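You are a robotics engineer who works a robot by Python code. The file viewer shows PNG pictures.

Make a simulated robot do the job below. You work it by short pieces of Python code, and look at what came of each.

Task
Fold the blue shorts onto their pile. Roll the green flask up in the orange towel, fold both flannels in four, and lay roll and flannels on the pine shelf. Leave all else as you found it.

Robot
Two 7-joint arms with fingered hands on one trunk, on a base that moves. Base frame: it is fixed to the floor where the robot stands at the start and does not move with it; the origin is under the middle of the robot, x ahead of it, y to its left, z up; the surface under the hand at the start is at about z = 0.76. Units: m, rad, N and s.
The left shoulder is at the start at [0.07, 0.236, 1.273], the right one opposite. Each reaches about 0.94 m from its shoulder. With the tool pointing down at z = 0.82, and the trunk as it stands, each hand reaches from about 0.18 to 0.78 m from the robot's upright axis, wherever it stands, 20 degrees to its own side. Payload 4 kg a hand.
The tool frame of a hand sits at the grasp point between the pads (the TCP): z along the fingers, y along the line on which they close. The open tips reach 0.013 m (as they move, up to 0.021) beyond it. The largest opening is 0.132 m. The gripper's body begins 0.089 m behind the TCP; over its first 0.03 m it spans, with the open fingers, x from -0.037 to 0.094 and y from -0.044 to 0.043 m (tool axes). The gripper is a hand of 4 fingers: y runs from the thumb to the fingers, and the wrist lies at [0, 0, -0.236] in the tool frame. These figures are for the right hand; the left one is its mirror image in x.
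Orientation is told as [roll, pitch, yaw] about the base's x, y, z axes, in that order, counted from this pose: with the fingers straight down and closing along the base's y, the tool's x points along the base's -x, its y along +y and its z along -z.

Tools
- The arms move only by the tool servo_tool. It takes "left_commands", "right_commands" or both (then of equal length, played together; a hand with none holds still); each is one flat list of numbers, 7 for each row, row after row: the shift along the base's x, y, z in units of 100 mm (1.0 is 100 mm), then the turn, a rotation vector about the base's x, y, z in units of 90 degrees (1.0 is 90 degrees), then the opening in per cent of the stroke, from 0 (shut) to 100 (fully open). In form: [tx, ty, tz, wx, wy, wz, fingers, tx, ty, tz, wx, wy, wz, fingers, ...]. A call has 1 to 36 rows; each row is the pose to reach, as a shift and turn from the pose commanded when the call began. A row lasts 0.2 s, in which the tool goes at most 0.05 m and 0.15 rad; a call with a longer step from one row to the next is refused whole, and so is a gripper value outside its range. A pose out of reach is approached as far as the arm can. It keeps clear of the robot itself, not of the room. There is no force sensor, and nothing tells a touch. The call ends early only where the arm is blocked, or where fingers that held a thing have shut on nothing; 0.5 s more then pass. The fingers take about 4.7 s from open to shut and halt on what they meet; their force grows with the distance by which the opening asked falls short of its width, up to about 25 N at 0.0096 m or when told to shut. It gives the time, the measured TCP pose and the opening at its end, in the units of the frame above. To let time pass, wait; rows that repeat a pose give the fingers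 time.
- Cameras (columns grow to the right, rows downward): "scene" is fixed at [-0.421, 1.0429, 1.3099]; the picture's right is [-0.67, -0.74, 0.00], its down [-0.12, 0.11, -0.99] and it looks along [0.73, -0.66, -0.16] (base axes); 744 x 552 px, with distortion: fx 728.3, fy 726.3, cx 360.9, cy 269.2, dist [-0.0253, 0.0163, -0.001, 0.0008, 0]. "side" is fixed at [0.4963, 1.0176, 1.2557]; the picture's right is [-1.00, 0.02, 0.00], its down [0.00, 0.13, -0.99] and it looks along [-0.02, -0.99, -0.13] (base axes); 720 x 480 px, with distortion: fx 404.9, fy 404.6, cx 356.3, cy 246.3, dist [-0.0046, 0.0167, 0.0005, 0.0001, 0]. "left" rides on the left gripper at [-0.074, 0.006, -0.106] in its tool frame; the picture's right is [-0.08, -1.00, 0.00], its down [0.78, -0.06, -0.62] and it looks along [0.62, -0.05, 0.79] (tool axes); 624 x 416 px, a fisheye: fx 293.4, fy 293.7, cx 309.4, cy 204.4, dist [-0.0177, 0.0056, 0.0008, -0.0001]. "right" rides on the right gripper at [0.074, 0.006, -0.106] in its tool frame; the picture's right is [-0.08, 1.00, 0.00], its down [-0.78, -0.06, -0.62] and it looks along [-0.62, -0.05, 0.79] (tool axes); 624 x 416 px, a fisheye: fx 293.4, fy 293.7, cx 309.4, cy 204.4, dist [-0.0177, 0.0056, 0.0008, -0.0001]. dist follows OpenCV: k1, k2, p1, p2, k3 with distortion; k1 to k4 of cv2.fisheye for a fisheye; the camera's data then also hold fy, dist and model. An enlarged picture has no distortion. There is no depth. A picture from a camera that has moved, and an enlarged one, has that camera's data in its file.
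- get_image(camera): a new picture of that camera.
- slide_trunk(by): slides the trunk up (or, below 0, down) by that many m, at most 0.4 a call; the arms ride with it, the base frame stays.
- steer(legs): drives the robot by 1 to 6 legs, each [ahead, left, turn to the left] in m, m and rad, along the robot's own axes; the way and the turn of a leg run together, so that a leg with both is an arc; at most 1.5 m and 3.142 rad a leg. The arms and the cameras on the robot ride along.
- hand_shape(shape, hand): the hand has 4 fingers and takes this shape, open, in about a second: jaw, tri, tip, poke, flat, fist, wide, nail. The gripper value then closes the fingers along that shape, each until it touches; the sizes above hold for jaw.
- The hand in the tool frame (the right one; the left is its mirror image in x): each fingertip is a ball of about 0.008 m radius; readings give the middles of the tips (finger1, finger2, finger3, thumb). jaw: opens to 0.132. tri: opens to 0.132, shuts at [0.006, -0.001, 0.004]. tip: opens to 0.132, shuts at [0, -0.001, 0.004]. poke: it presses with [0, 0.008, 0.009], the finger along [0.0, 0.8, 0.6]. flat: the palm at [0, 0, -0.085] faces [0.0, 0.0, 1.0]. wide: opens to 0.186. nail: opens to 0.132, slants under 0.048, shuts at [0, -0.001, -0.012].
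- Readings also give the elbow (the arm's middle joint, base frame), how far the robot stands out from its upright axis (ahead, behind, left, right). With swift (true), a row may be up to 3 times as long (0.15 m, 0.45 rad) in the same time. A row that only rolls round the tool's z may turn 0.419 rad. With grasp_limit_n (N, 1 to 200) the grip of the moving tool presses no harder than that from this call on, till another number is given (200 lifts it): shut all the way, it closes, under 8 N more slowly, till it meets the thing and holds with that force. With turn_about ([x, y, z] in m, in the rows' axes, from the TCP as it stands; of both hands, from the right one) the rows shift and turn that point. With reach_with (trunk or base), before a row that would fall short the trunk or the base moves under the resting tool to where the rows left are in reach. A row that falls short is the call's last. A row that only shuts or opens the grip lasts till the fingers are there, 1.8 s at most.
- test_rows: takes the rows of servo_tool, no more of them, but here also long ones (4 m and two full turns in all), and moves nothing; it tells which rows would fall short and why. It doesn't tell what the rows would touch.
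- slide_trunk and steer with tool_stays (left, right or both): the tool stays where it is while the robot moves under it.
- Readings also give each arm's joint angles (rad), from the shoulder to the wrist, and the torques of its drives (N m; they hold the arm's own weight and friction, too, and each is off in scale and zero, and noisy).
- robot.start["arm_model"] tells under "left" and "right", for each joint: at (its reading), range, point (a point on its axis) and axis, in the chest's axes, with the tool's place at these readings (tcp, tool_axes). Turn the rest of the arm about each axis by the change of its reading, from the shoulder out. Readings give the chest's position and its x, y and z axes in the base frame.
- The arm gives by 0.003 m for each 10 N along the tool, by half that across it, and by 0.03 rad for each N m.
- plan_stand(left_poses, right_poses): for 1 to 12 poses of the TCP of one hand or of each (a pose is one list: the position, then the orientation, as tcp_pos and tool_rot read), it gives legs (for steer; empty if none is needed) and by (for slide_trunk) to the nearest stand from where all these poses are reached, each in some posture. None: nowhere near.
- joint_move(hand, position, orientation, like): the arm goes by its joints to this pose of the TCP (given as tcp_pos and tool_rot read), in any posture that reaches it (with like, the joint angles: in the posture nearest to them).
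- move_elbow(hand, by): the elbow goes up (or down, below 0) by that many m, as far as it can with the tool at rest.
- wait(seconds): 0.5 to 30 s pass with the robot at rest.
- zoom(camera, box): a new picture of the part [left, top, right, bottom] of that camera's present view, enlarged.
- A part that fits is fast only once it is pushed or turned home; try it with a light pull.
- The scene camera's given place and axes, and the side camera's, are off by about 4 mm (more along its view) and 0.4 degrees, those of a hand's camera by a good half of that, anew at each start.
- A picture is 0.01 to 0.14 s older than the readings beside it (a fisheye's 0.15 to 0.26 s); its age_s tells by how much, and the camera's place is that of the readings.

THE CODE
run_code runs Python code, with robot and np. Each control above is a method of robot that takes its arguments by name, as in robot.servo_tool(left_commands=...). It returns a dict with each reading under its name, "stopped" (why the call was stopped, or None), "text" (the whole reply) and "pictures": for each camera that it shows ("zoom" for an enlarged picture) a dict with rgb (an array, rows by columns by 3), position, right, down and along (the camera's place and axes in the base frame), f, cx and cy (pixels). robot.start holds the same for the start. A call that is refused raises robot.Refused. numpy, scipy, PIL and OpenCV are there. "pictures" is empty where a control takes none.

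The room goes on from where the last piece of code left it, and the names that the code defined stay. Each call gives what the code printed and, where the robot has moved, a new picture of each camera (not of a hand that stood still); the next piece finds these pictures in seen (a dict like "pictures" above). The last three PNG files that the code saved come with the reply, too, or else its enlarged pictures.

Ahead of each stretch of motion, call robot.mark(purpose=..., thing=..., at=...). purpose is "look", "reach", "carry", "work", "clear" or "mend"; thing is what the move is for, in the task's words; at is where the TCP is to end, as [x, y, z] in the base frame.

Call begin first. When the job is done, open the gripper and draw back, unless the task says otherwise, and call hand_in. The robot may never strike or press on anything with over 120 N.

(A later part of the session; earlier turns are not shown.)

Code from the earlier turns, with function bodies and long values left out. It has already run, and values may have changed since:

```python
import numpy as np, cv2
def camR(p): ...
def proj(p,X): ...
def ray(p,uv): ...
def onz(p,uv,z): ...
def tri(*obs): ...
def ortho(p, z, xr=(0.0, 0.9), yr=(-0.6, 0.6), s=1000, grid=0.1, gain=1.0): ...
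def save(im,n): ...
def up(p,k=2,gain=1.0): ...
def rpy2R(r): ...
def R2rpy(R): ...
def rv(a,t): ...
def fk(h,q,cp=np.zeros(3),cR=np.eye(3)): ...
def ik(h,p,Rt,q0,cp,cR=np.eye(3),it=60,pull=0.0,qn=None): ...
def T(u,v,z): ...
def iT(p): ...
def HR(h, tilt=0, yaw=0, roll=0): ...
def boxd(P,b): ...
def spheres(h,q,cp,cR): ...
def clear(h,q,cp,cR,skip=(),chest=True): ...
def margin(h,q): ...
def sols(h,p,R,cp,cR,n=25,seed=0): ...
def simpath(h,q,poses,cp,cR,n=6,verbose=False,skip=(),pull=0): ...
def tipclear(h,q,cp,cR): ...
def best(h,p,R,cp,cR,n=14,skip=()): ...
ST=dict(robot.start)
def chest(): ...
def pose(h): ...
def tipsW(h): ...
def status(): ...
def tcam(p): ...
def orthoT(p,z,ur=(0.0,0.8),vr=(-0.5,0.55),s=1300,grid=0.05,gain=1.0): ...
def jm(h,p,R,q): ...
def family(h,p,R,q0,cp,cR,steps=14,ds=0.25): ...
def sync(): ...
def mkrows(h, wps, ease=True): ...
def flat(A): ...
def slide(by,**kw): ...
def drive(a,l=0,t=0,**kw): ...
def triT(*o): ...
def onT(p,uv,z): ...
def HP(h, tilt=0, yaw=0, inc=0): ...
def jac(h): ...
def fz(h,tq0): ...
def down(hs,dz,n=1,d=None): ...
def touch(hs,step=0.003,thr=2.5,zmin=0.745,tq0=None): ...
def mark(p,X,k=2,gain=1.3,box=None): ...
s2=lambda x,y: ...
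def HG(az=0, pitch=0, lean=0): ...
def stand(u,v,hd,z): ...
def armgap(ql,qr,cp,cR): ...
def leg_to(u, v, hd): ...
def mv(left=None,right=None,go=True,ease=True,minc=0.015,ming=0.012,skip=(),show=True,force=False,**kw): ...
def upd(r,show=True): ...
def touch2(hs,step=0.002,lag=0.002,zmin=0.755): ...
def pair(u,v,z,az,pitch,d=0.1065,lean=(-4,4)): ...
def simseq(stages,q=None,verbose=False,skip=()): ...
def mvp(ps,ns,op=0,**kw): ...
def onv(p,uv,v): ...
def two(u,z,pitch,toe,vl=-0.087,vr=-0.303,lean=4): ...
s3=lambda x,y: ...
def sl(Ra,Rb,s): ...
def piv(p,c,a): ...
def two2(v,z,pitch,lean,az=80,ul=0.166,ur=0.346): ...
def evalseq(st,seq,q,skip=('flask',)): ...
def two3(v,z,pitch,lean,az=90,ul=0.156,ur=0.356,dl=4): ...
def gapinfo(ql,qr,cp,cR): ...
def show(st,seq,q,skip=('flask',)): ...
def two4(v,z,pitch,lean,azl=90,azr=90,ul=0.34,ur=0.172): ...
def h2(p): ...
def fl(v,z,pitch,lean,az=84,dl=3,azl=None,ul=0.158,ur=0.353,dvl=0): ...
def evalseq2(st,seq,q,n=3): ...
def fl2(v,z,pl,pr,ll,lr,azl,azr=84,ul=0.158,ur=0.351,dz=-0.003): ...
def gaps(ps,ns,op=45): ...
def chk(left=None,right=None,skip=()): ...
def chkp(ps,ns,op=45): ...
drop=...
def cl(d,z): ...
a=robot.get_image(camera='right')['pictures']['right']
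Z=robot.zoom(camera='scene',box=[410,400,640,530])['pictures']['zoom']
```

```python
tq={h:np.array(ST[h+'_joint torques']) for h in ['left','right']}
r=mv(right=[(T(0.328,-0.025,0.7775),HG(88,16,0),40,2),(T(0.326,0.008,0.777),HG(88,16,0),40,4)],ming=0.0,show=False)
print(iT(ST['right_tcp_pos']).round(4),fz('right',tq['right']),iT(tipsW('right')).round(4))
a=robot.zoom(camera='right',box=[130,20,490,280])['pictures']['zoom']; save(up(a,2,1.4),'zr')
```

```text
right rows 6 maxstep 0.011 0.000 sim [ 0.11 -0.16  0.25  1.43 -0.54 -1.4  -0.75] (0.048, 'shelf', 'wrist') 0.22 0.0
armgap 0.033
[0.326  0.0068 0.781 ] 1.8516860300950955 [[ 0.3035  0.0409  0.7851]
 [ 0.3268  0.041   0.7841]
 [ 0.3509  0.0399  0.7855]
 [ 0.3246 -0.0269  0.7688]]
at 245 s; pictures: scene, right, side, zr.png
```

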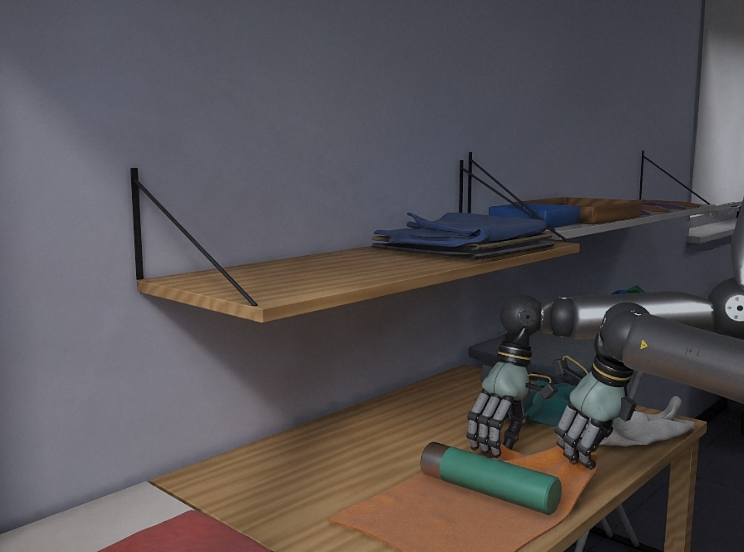

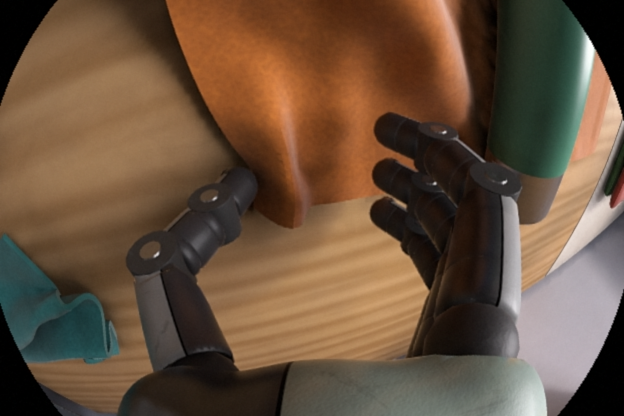

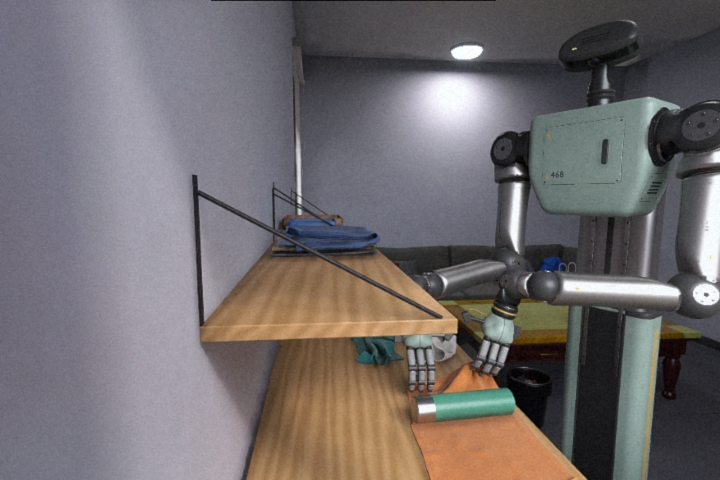

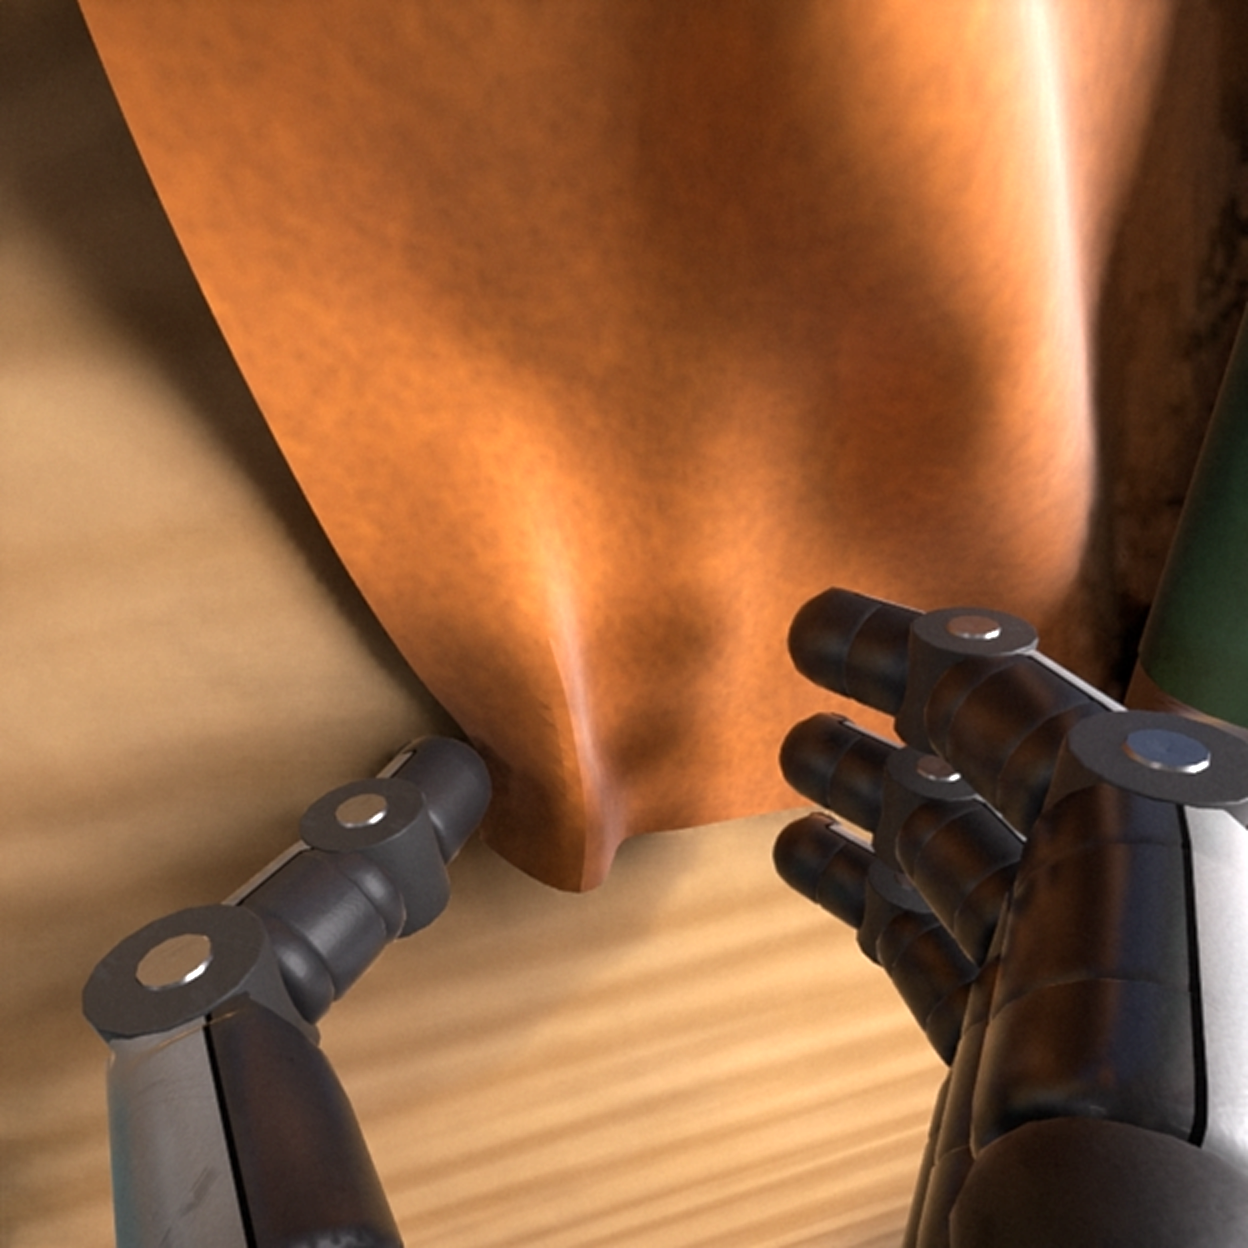

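```python
r=mv(right=[(T(0.326,0.008,0.7715),HG(88,4,0),38,3),(T(0.326,0.006,0.7705),HG(88,3,0),6,11),(T(0.326,0.006,0.773),HG(88,3,0),0,2)],ming=0.0,show=False,ease=False)
print(iT(ST['right_tcp_pos']).round(4),fz('right',tq['right']),ST['right_opening'],np.array(ST['right_fingertips']).round(4))
a=robot.zoom(camera='right',box=[130,20,490,280])['pictures']['zoom']; save(up(a,2,1.4),'zr')
Z=robot.zoom(camera='scene',box=[410,400,640,530])['pictures']['zoom']; save(up(Z,2,1.5),'z1')
```

```text
right rows 16 maxstep 0.002 0.070 sim [ 0.18 -0.02 -0.05  1.35 -0.38 -1.5  -0.62] (0.051, 'shelf', 'wrist') 0.29 0.0
armgap 0.031
[0.3255 0.0076 0.7736] 0.5314793565309891 0.0073 [[ 0.0229  0.0073  0.0032]
 [-0.001   0.0151  0.0042]
 [-0.0235  0.003   0.0019]
 [-0.0003 -0.004  -0.0008]]
at 248 s; pictures: scene, right, side, zr.png, z1.png
```

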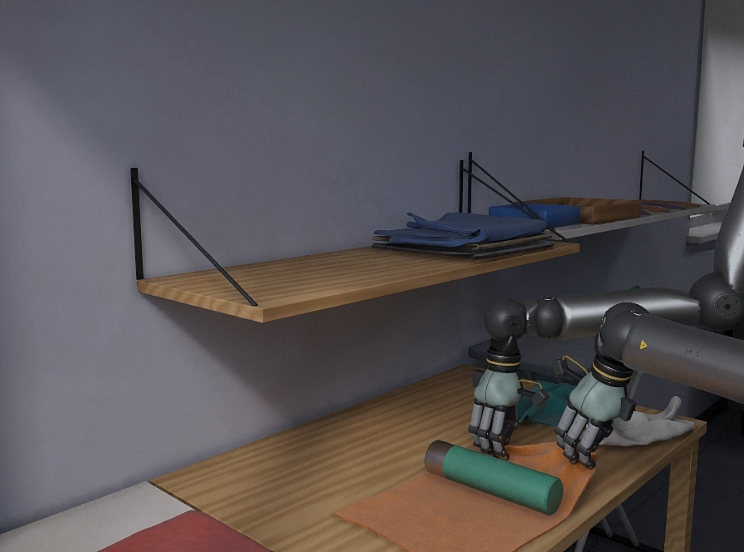

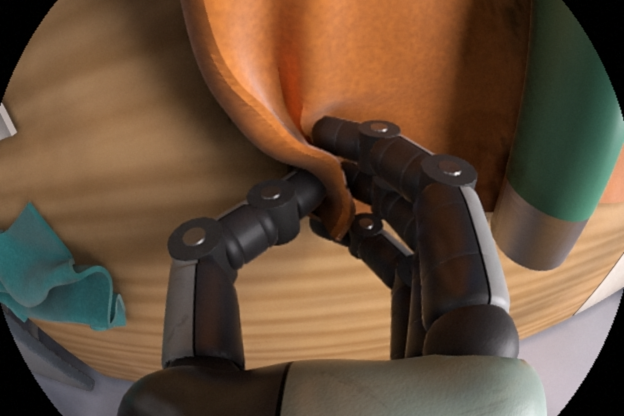

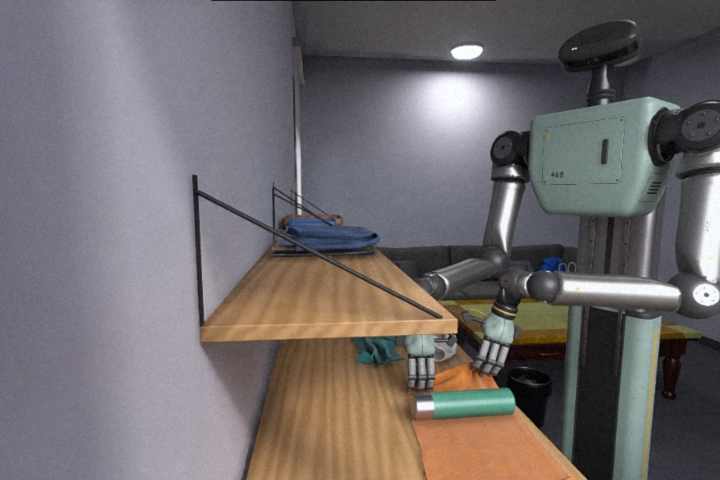

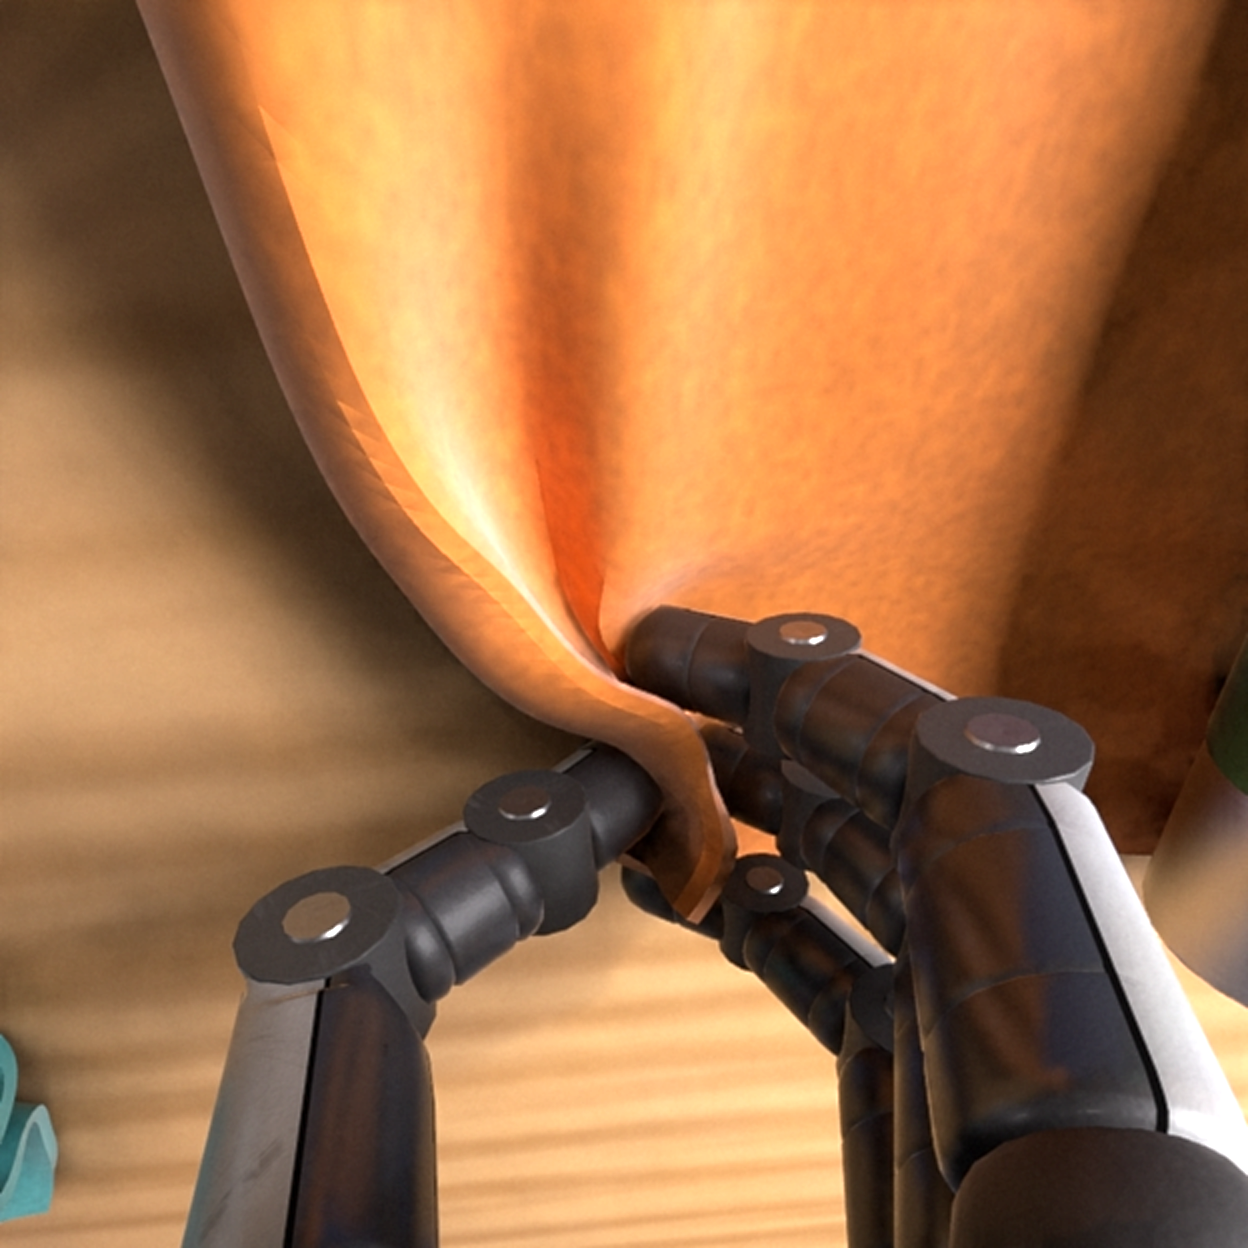

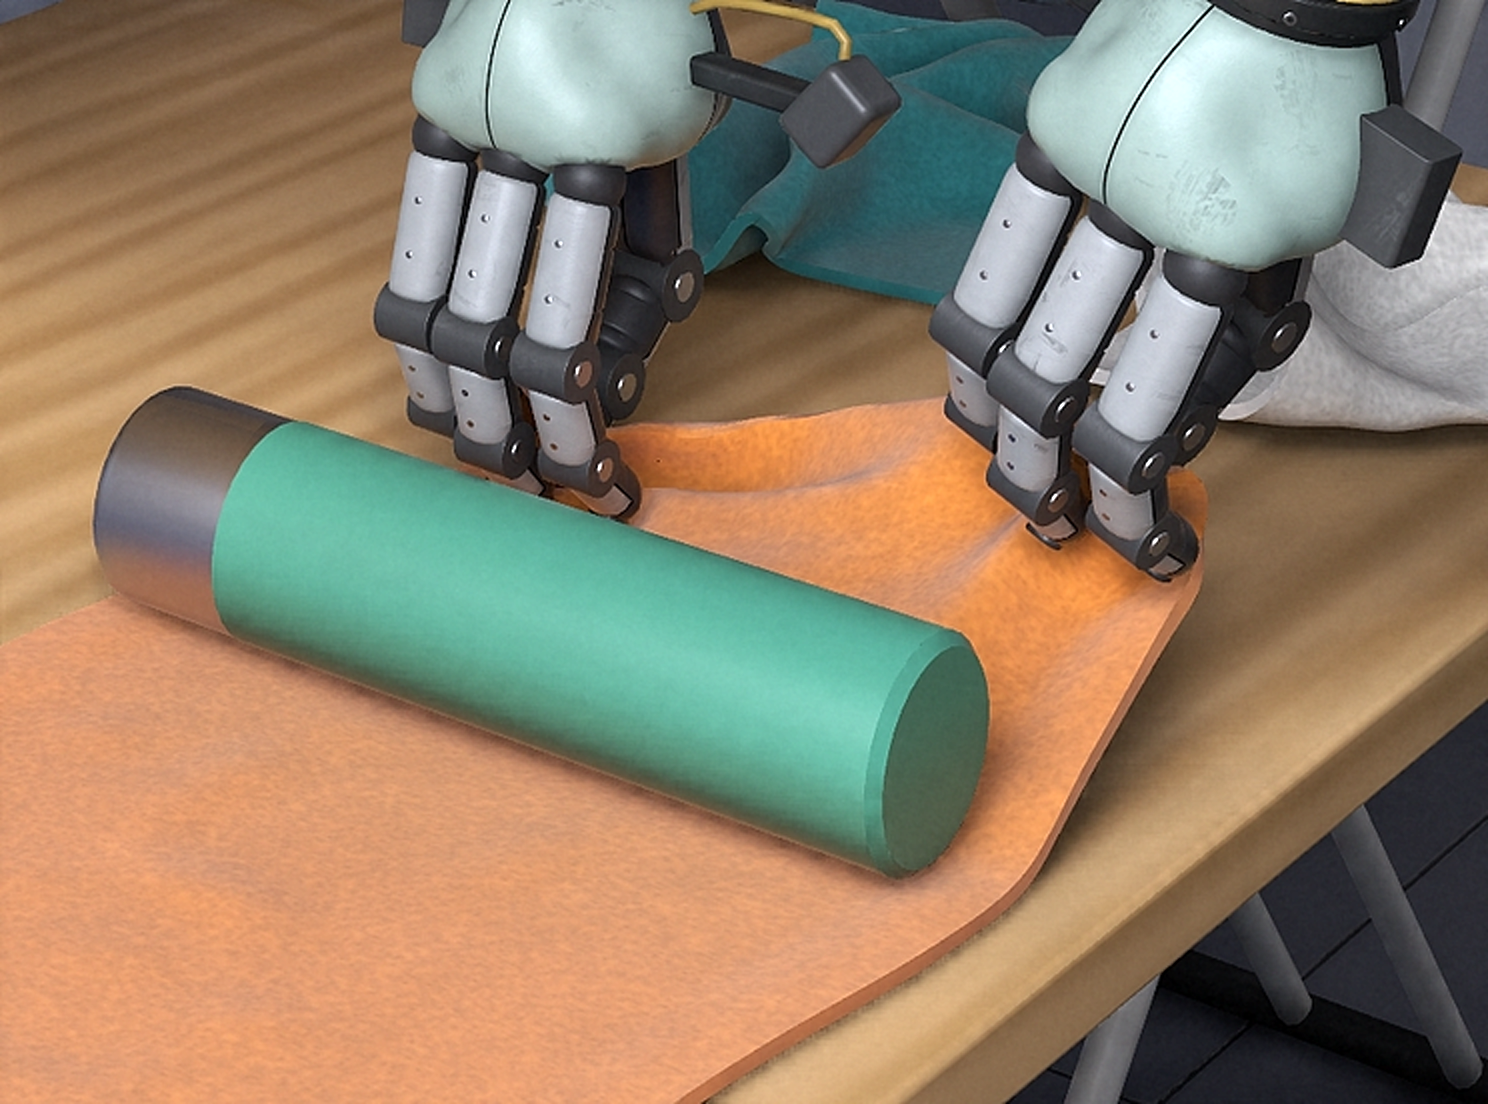

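```python
robot.mark(purpose='work',thing='orange towel',at=[float(x) for x in T(0.345,0.148,0.828)])
def f3(v,z,pl,pr,ll,lr,ur=0.345): return {'left':(T(0.162,v,z),HG(78,pl,ll)),'right':(T(ur,v,z),HG(86,pr,lr))}
p0_={'left':(T(0.162,0.024,0.82),HG(78,0,-17)),'right':(T(0.337,0.022,0.808),HG(87,1,-4))}
ps=[p0_,f3(0.054,0.842,0,0,-17,-7),f3(0.092,0.857,0,-3,-17,-8),f3(0.125,0.849,-2,-8,-16,-7),f3(0.148,0.829,-5,-14,-14,-5)]
r=mvp(ps,[4,3,3,3,4],op=0,ming=0.003)
Z=robot.zoom(camera='scene',box=[370,390,620,540])['pictures']['zoom']; save(up(Z,2,1.5),'z1')
```

```text
left rows 17 maxstep 0.014 0.021 sim [ 0.02 -0.1  -0.12  1.66 -1.2  -1.45  2.21] (0.116, 'chest', 'fore') 0.26 0.0
right rows 17 maxstep 0.017 0.036 sim [ 0.69 -0.18 -0.52  0.72 -0.17 -1.58 -0.36] (0.029, 'shelf', 'wrist') 0.22 0.0
armgap 0.015
t 252.1 base [-0.1996, -0.1091, 0.571] chest(T) [-0.209 -0.087  1.391]
left T [0.1624 0.1492 0.8328] open 0.0038 q [ 0.02 -0.11 -0.1   1.66 -1.23 -1.46  2.22] (0.117, 'chest', 'upper') tq [6.36, -1.96, -0.94, 2.04, -0.16, -0.84, -0.09]
right T [0.3441 0.1527 0.8351] open 0.003 q [ 0.69 -0.18 -0.52  0.74 -0.18 -1.59 -0.35] (0.032, 'shelf', 'wrist') tq [12.7, -1.86, 1.52, 2.77, 0.36, 0.24, -0.08]
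at 252 s; pictures: scene, right, left, side, z1.png
```

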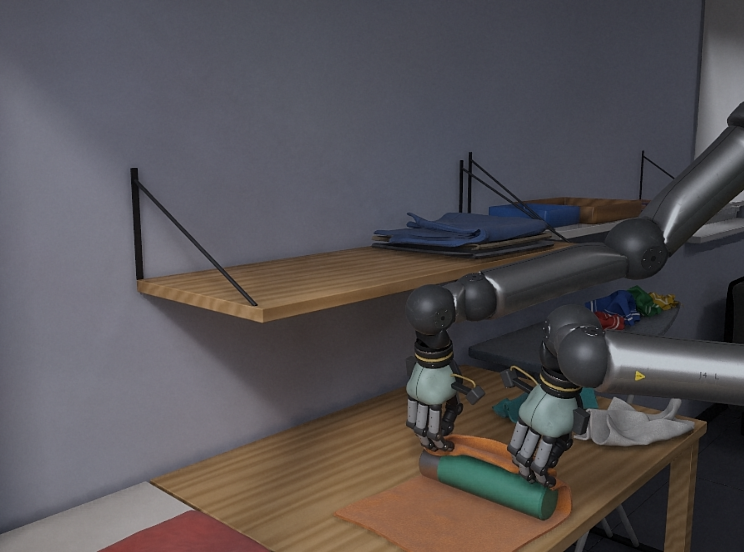

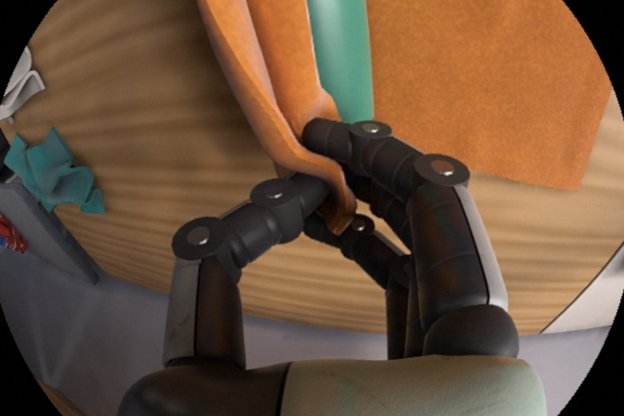

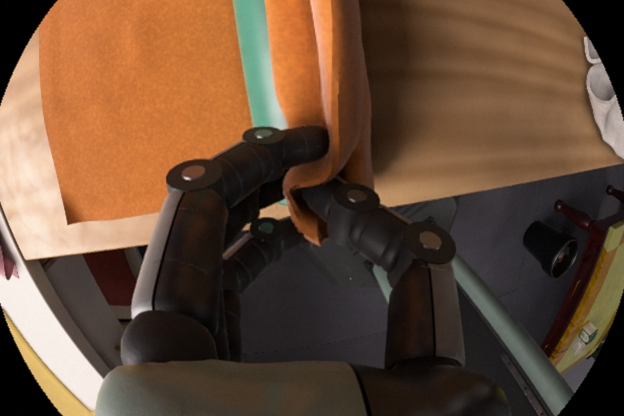

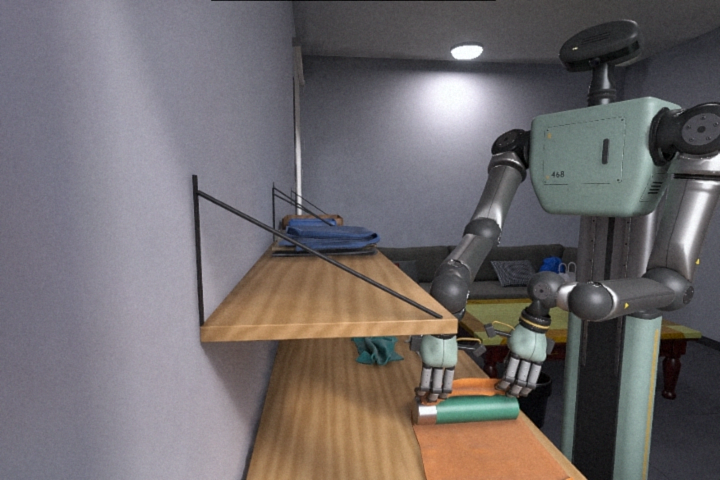

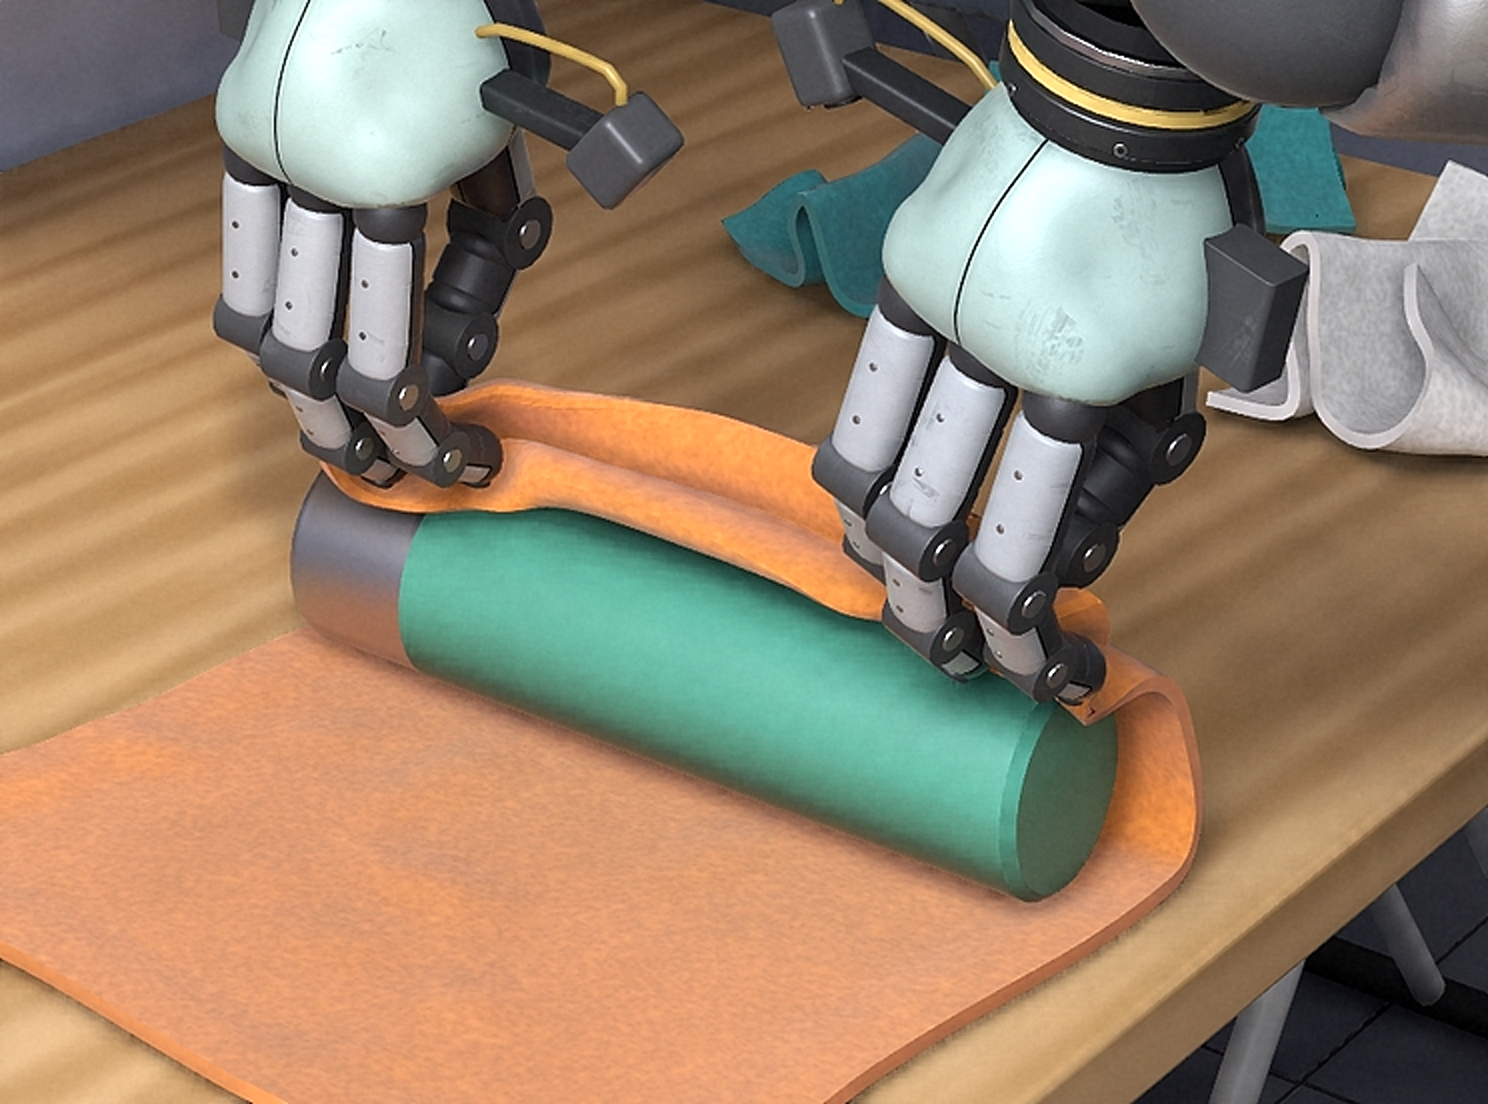

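```python
robot.mark(purpose='work',thing='orange towel',at=[float(x) for x in T(0.345,0.2,0.828)])
ps=[f3(0.162,0.841,-5,-12,-14,-5),f3(0.185,0.838,-5,-9,-13,-6),f3(0.203,0.826,-5,-6,-12,-6)]
r=mvp(ps,[2,3,3],op=0,ming=0.003)
Z=robot.zoom(camera='scene',box=[370,390,620,540])['pictures']['zoom']; save(up(Z,2,1.5),'z1')
```

```text
left rows 8 maxstep 0.011 0.007 sim [ 0.1  -0.15  0.09  1.56 -1.32 -1.52  2.13] (0.107, 'chest', 'upper') 0.12 0.0
right rows 8 maxstep 0.011 0.022 sim [ 0.76 -0.26 -0.49  0.56 -0.15 -1.39 -0.35] (0.029, 'shelf', 'wrist') 0.15 0.0
armgap 0.005
t 254.8 base [-0.1996, -0.1091, 0.571] chest(T) [-0.206 -0.085  1.39 ]
left T [0.1614 0.2044 0.8257] open 0.0038 q [ 0.39  0.38 -0.66  1.58 -1.38 -0.93  2.91] (0.135, 'table', 'palm') tq [17.96, 2.2, 2.59, 4.16, -0.11, 0.23, -0.09]
right T [0.344  0.2054 0.8255] open 0.0027 q [ 0.75 -0.25 -0.5   0.6  -0.14 -1.41 -0.34] (0.037, 'shelf', 'wrist') tq [18.03, -5.98, 1.15, 5.88, 0.57, 0.4, -0.05]
at 255 s; pictures: scene, right, left, side, z1.png
```

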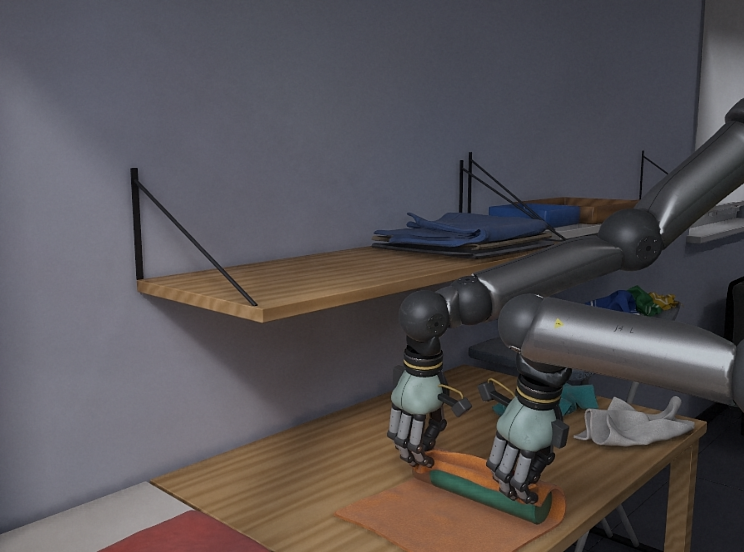

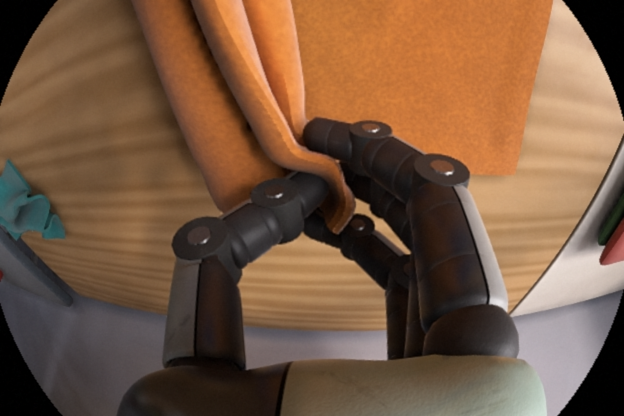

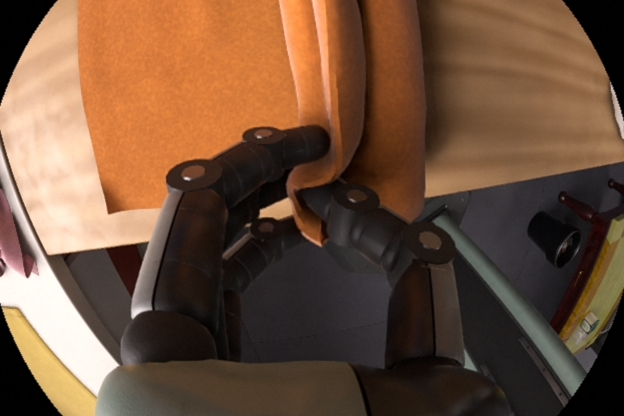

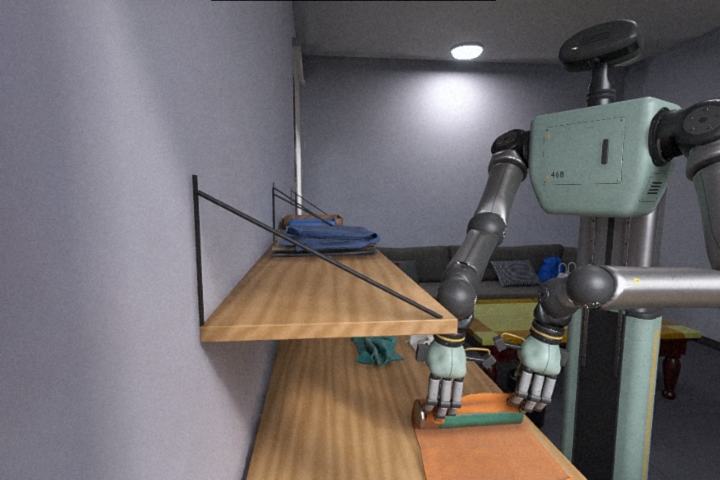

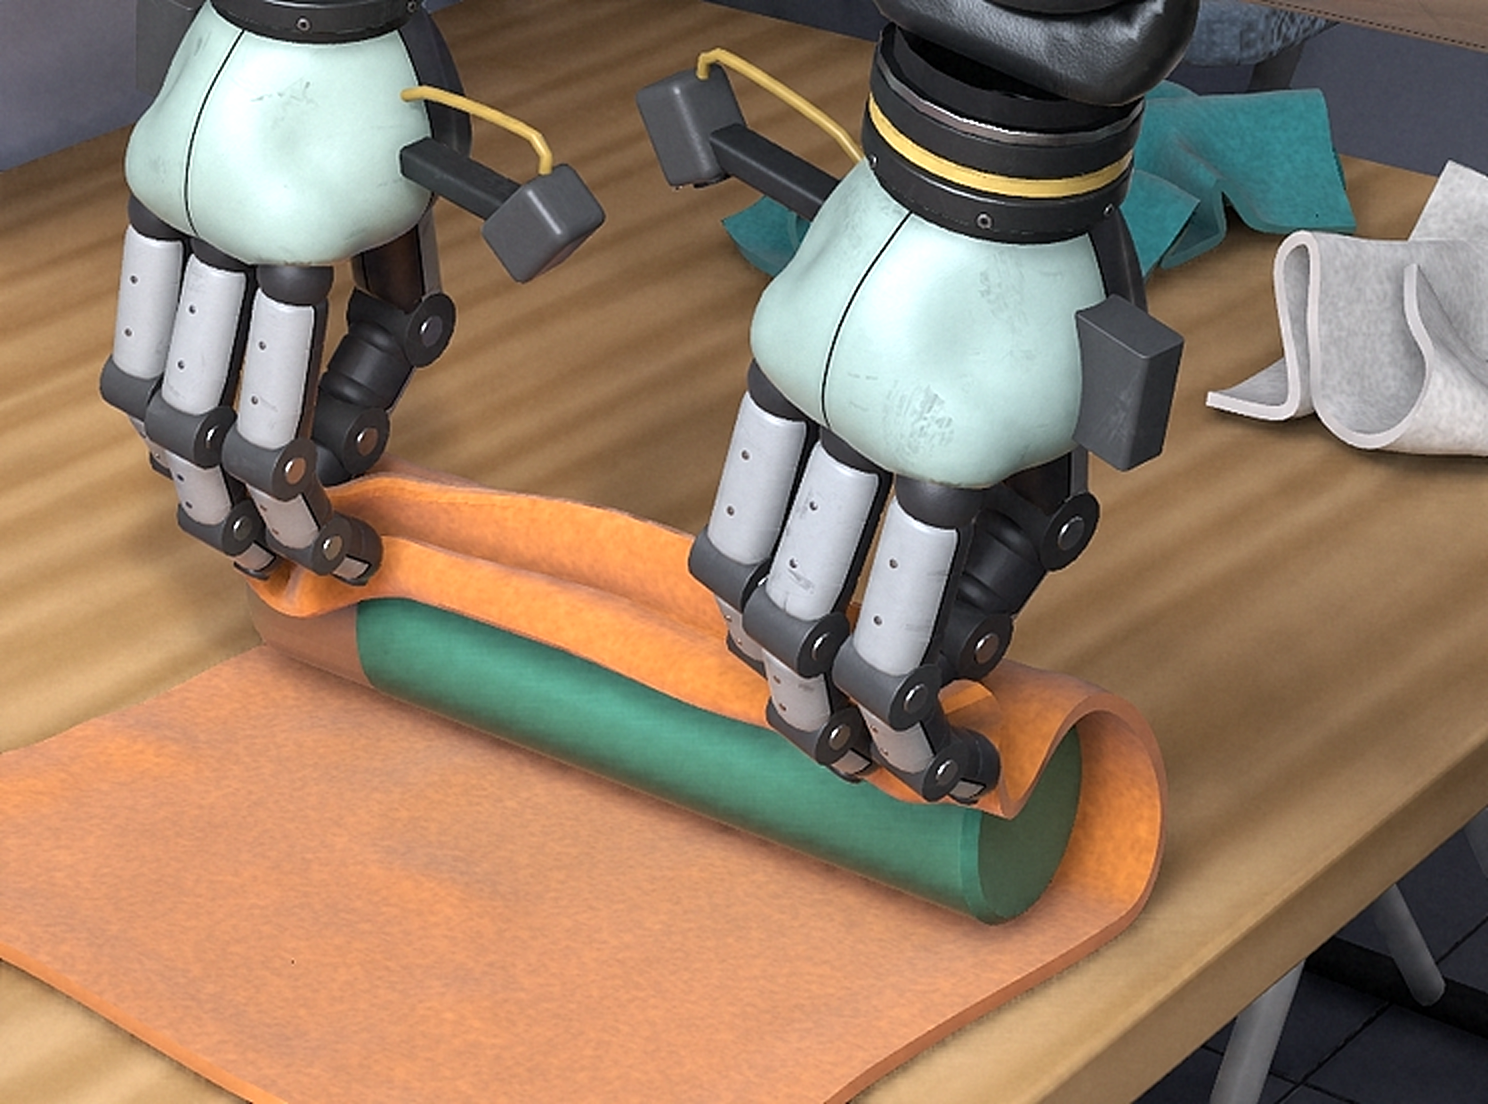

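```python
robot.mark(purpose='clear',thing='orange towel',at=[float(x) for x in T(0.33,0.2,0.875)])
ps=[f3(0.212,0.822,-3,-4,-12,-6),f3(0.221,0.828,0,0,-13,-6),{'left':(T(0.162,0.222,0.872),HG(78,3,-18)),'right':(T(0.335,0.21,0.87),HG(86,6,-8))}]
r=mvp(ps,[3,3,4],op=[12,26,30],ming=0.002)
Z=robot.zoom(camera='scene',box=[330,400,620,552])['pictures']['zoom']; save(up(Z,2,1.5),'z1')
Z2=robot.zoom(camera='side',box=[390,370,560,480])['pictures']['zoom']; save(up(Z2,2,1.2),'z2')
```

```text
left rows 10 maxstep 0.015 0.034 sim [ 0.36  0.45 -0.65  1.8  -1.39 -1.03  2.98] (0.131, 'table', 'palm') 0.02 0.0
right rows 10 maxstep 0.015 0.036 sim [ 0.52 -0.16 -0.44  1.11 -0.21 -1.48 -0.33] (0.036, 'shelf', 'wrist') 0.14 0.0
armgap 0.005
t 257.9 base [-0.1996, -0.1091, 0.571] chest(T) [-0.206 -0.085  1.39 ]
left T [0.161  0.2222 0.8721] open 0.037 q [ 0.35  0.44 -0.64  1.8  -1.4  -1.04  2.99] (0.167, 'chest', 'fore') tq [18.98, 1.39, 2.92, 4.23, 0.47, -0.08, -0.02]
right T [0.3338 0.2117 0.8706] open 0.0381 q [ 0.52 -0.16 -0.44  1.12 -0.22 -1.49 -0.33] (0.054, 'shelf', 'palm') tq [15.27, -7.01, 1.13, 5.8, 0.18, 0.2, -0.05]
at 258 s; pictures: scene, right, left, side, z1.png, z2.png
```

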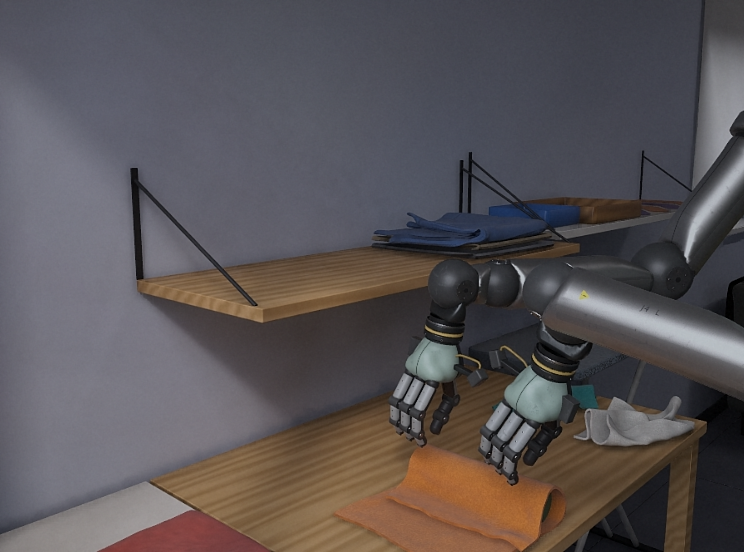

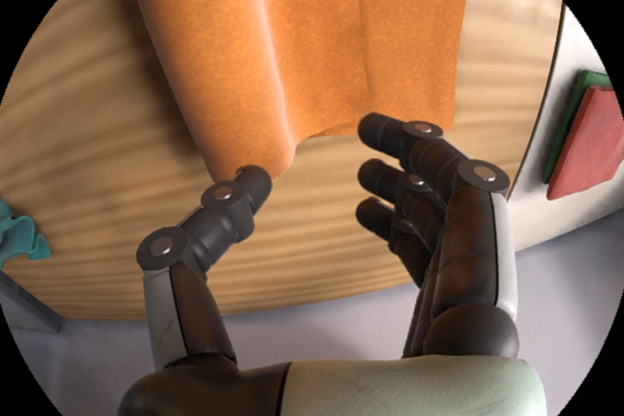

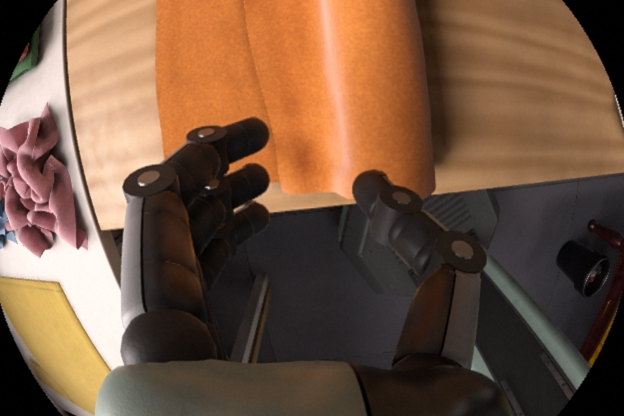

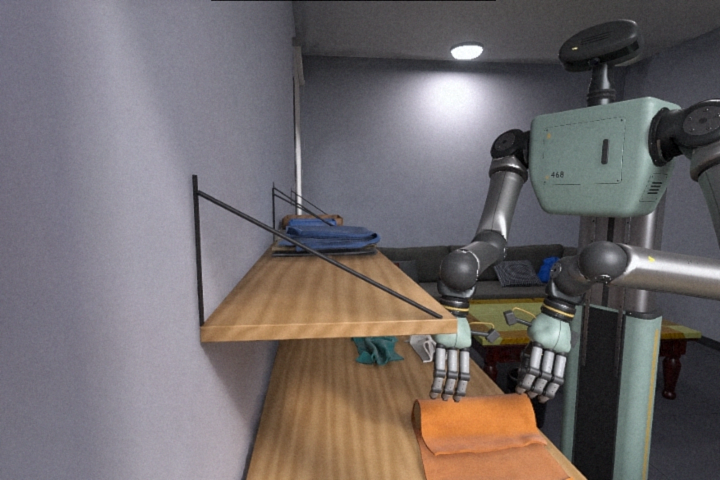

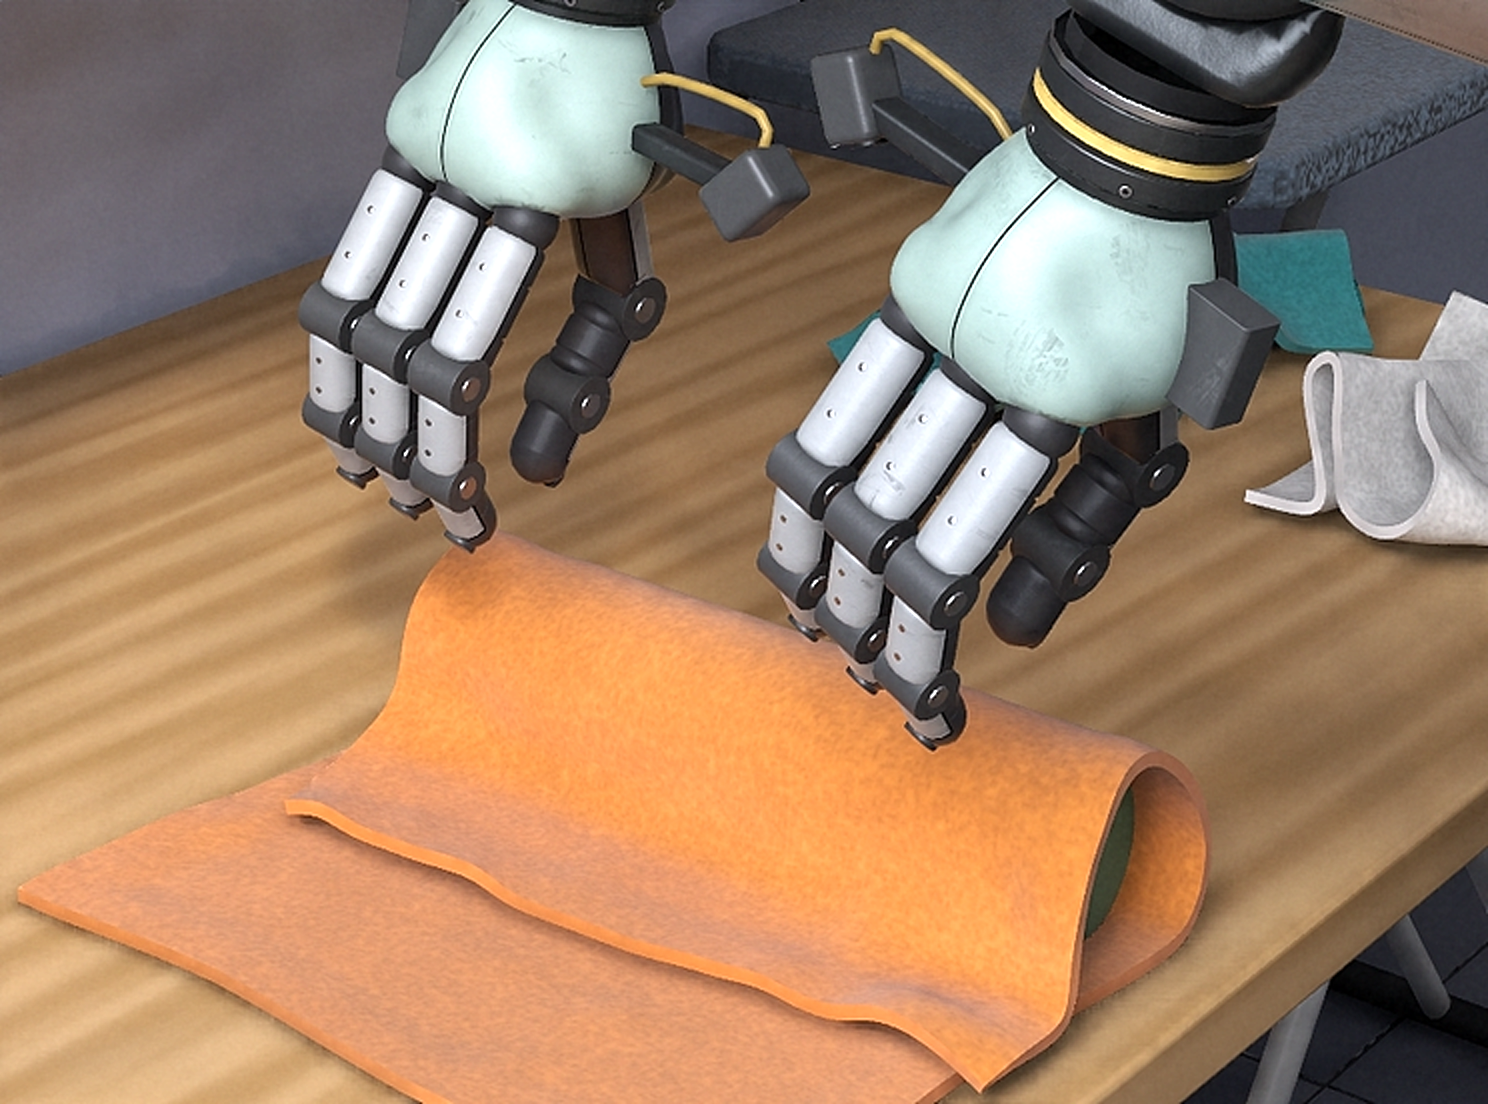

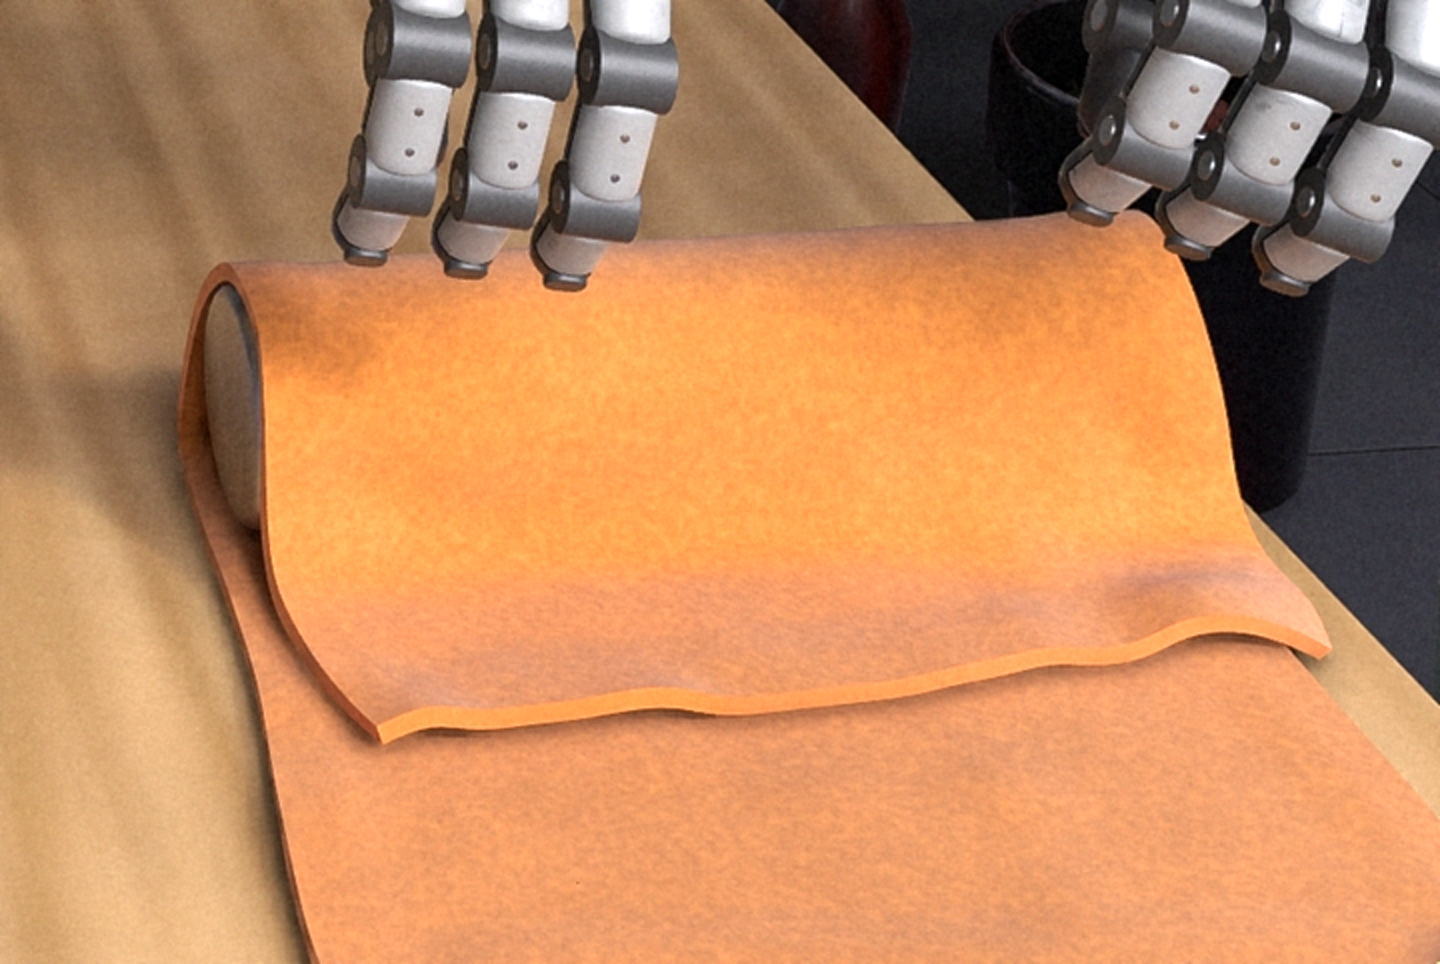

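```python
print('flap far',triT((Z,h2((288,805))),(Z2,h2((381,735)))))
print('flap near',triT((Z,h2((982,1088))),(Z2,h2((1328,652)))))
print('top near',triT((Z,h2((1150,753))),(Z2,h2((1135,212)))))
print('top far',triT((Z,h2((475,533))),(Z2,h2((225,263)))))
print('R mid finger nail',triT((Z,h2((405,511))),(Z2,h2((468,270)))),iT(tipsW('right'))[1])
print('L mid finger nail',triT((Z,h2((862,686))),(Z2,h2((1187,253)))),iT(tipsW('left'))[1])
L=seen['left']; Rr=seen['right']
save(np.hstack([orthoT(L,0.785,(0.08,0.42),(0.05,0.42),2000,0.05,1.0),orthoT(Rr,0.785,(0.08,0.42),(0.05,0.42),2000,0.05,1.0)]),'o1')
save(np.hstack([orthoT(L,0.762,(0.08,0.42),(0.05,0.42),2000,0.05,1.0),orthoT(Rr,0.762,(0.08,0.42),(0.05,0.42),2000,0.05,1.0)]),'o2')
print(iT(L['position']),iT(Rr['position']))
```

```text
flap far (array([0.359 , 0.2787, 0.7731]), [0.0054, 0.0054])
flap near (array([0.1274, 0.2646, 0.7679]), [0.005, 0.005])
top near (array([0.1297, 0.1743, 0.8301]), [0.0043, 0.0043])
top far (array([0.369 , 0.1741, 0.8274]), [0.003, 0.003])
R mid finger nail (array([0.3337, 0.2543, 0.8677]), [0.0045, 0.0045]) [0.3363 0.2394 0.8682]
L mid finger nail (array([0.1675, 0.2646, 0.8685]), [0.0046, 0.0046]) [0.1682 0.2485 0.8684]
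[0.1972 0.2143 0.9952] [0.2457 0.2143 0.9649]
at 258 s; pictures: o1.png, o2.png
```

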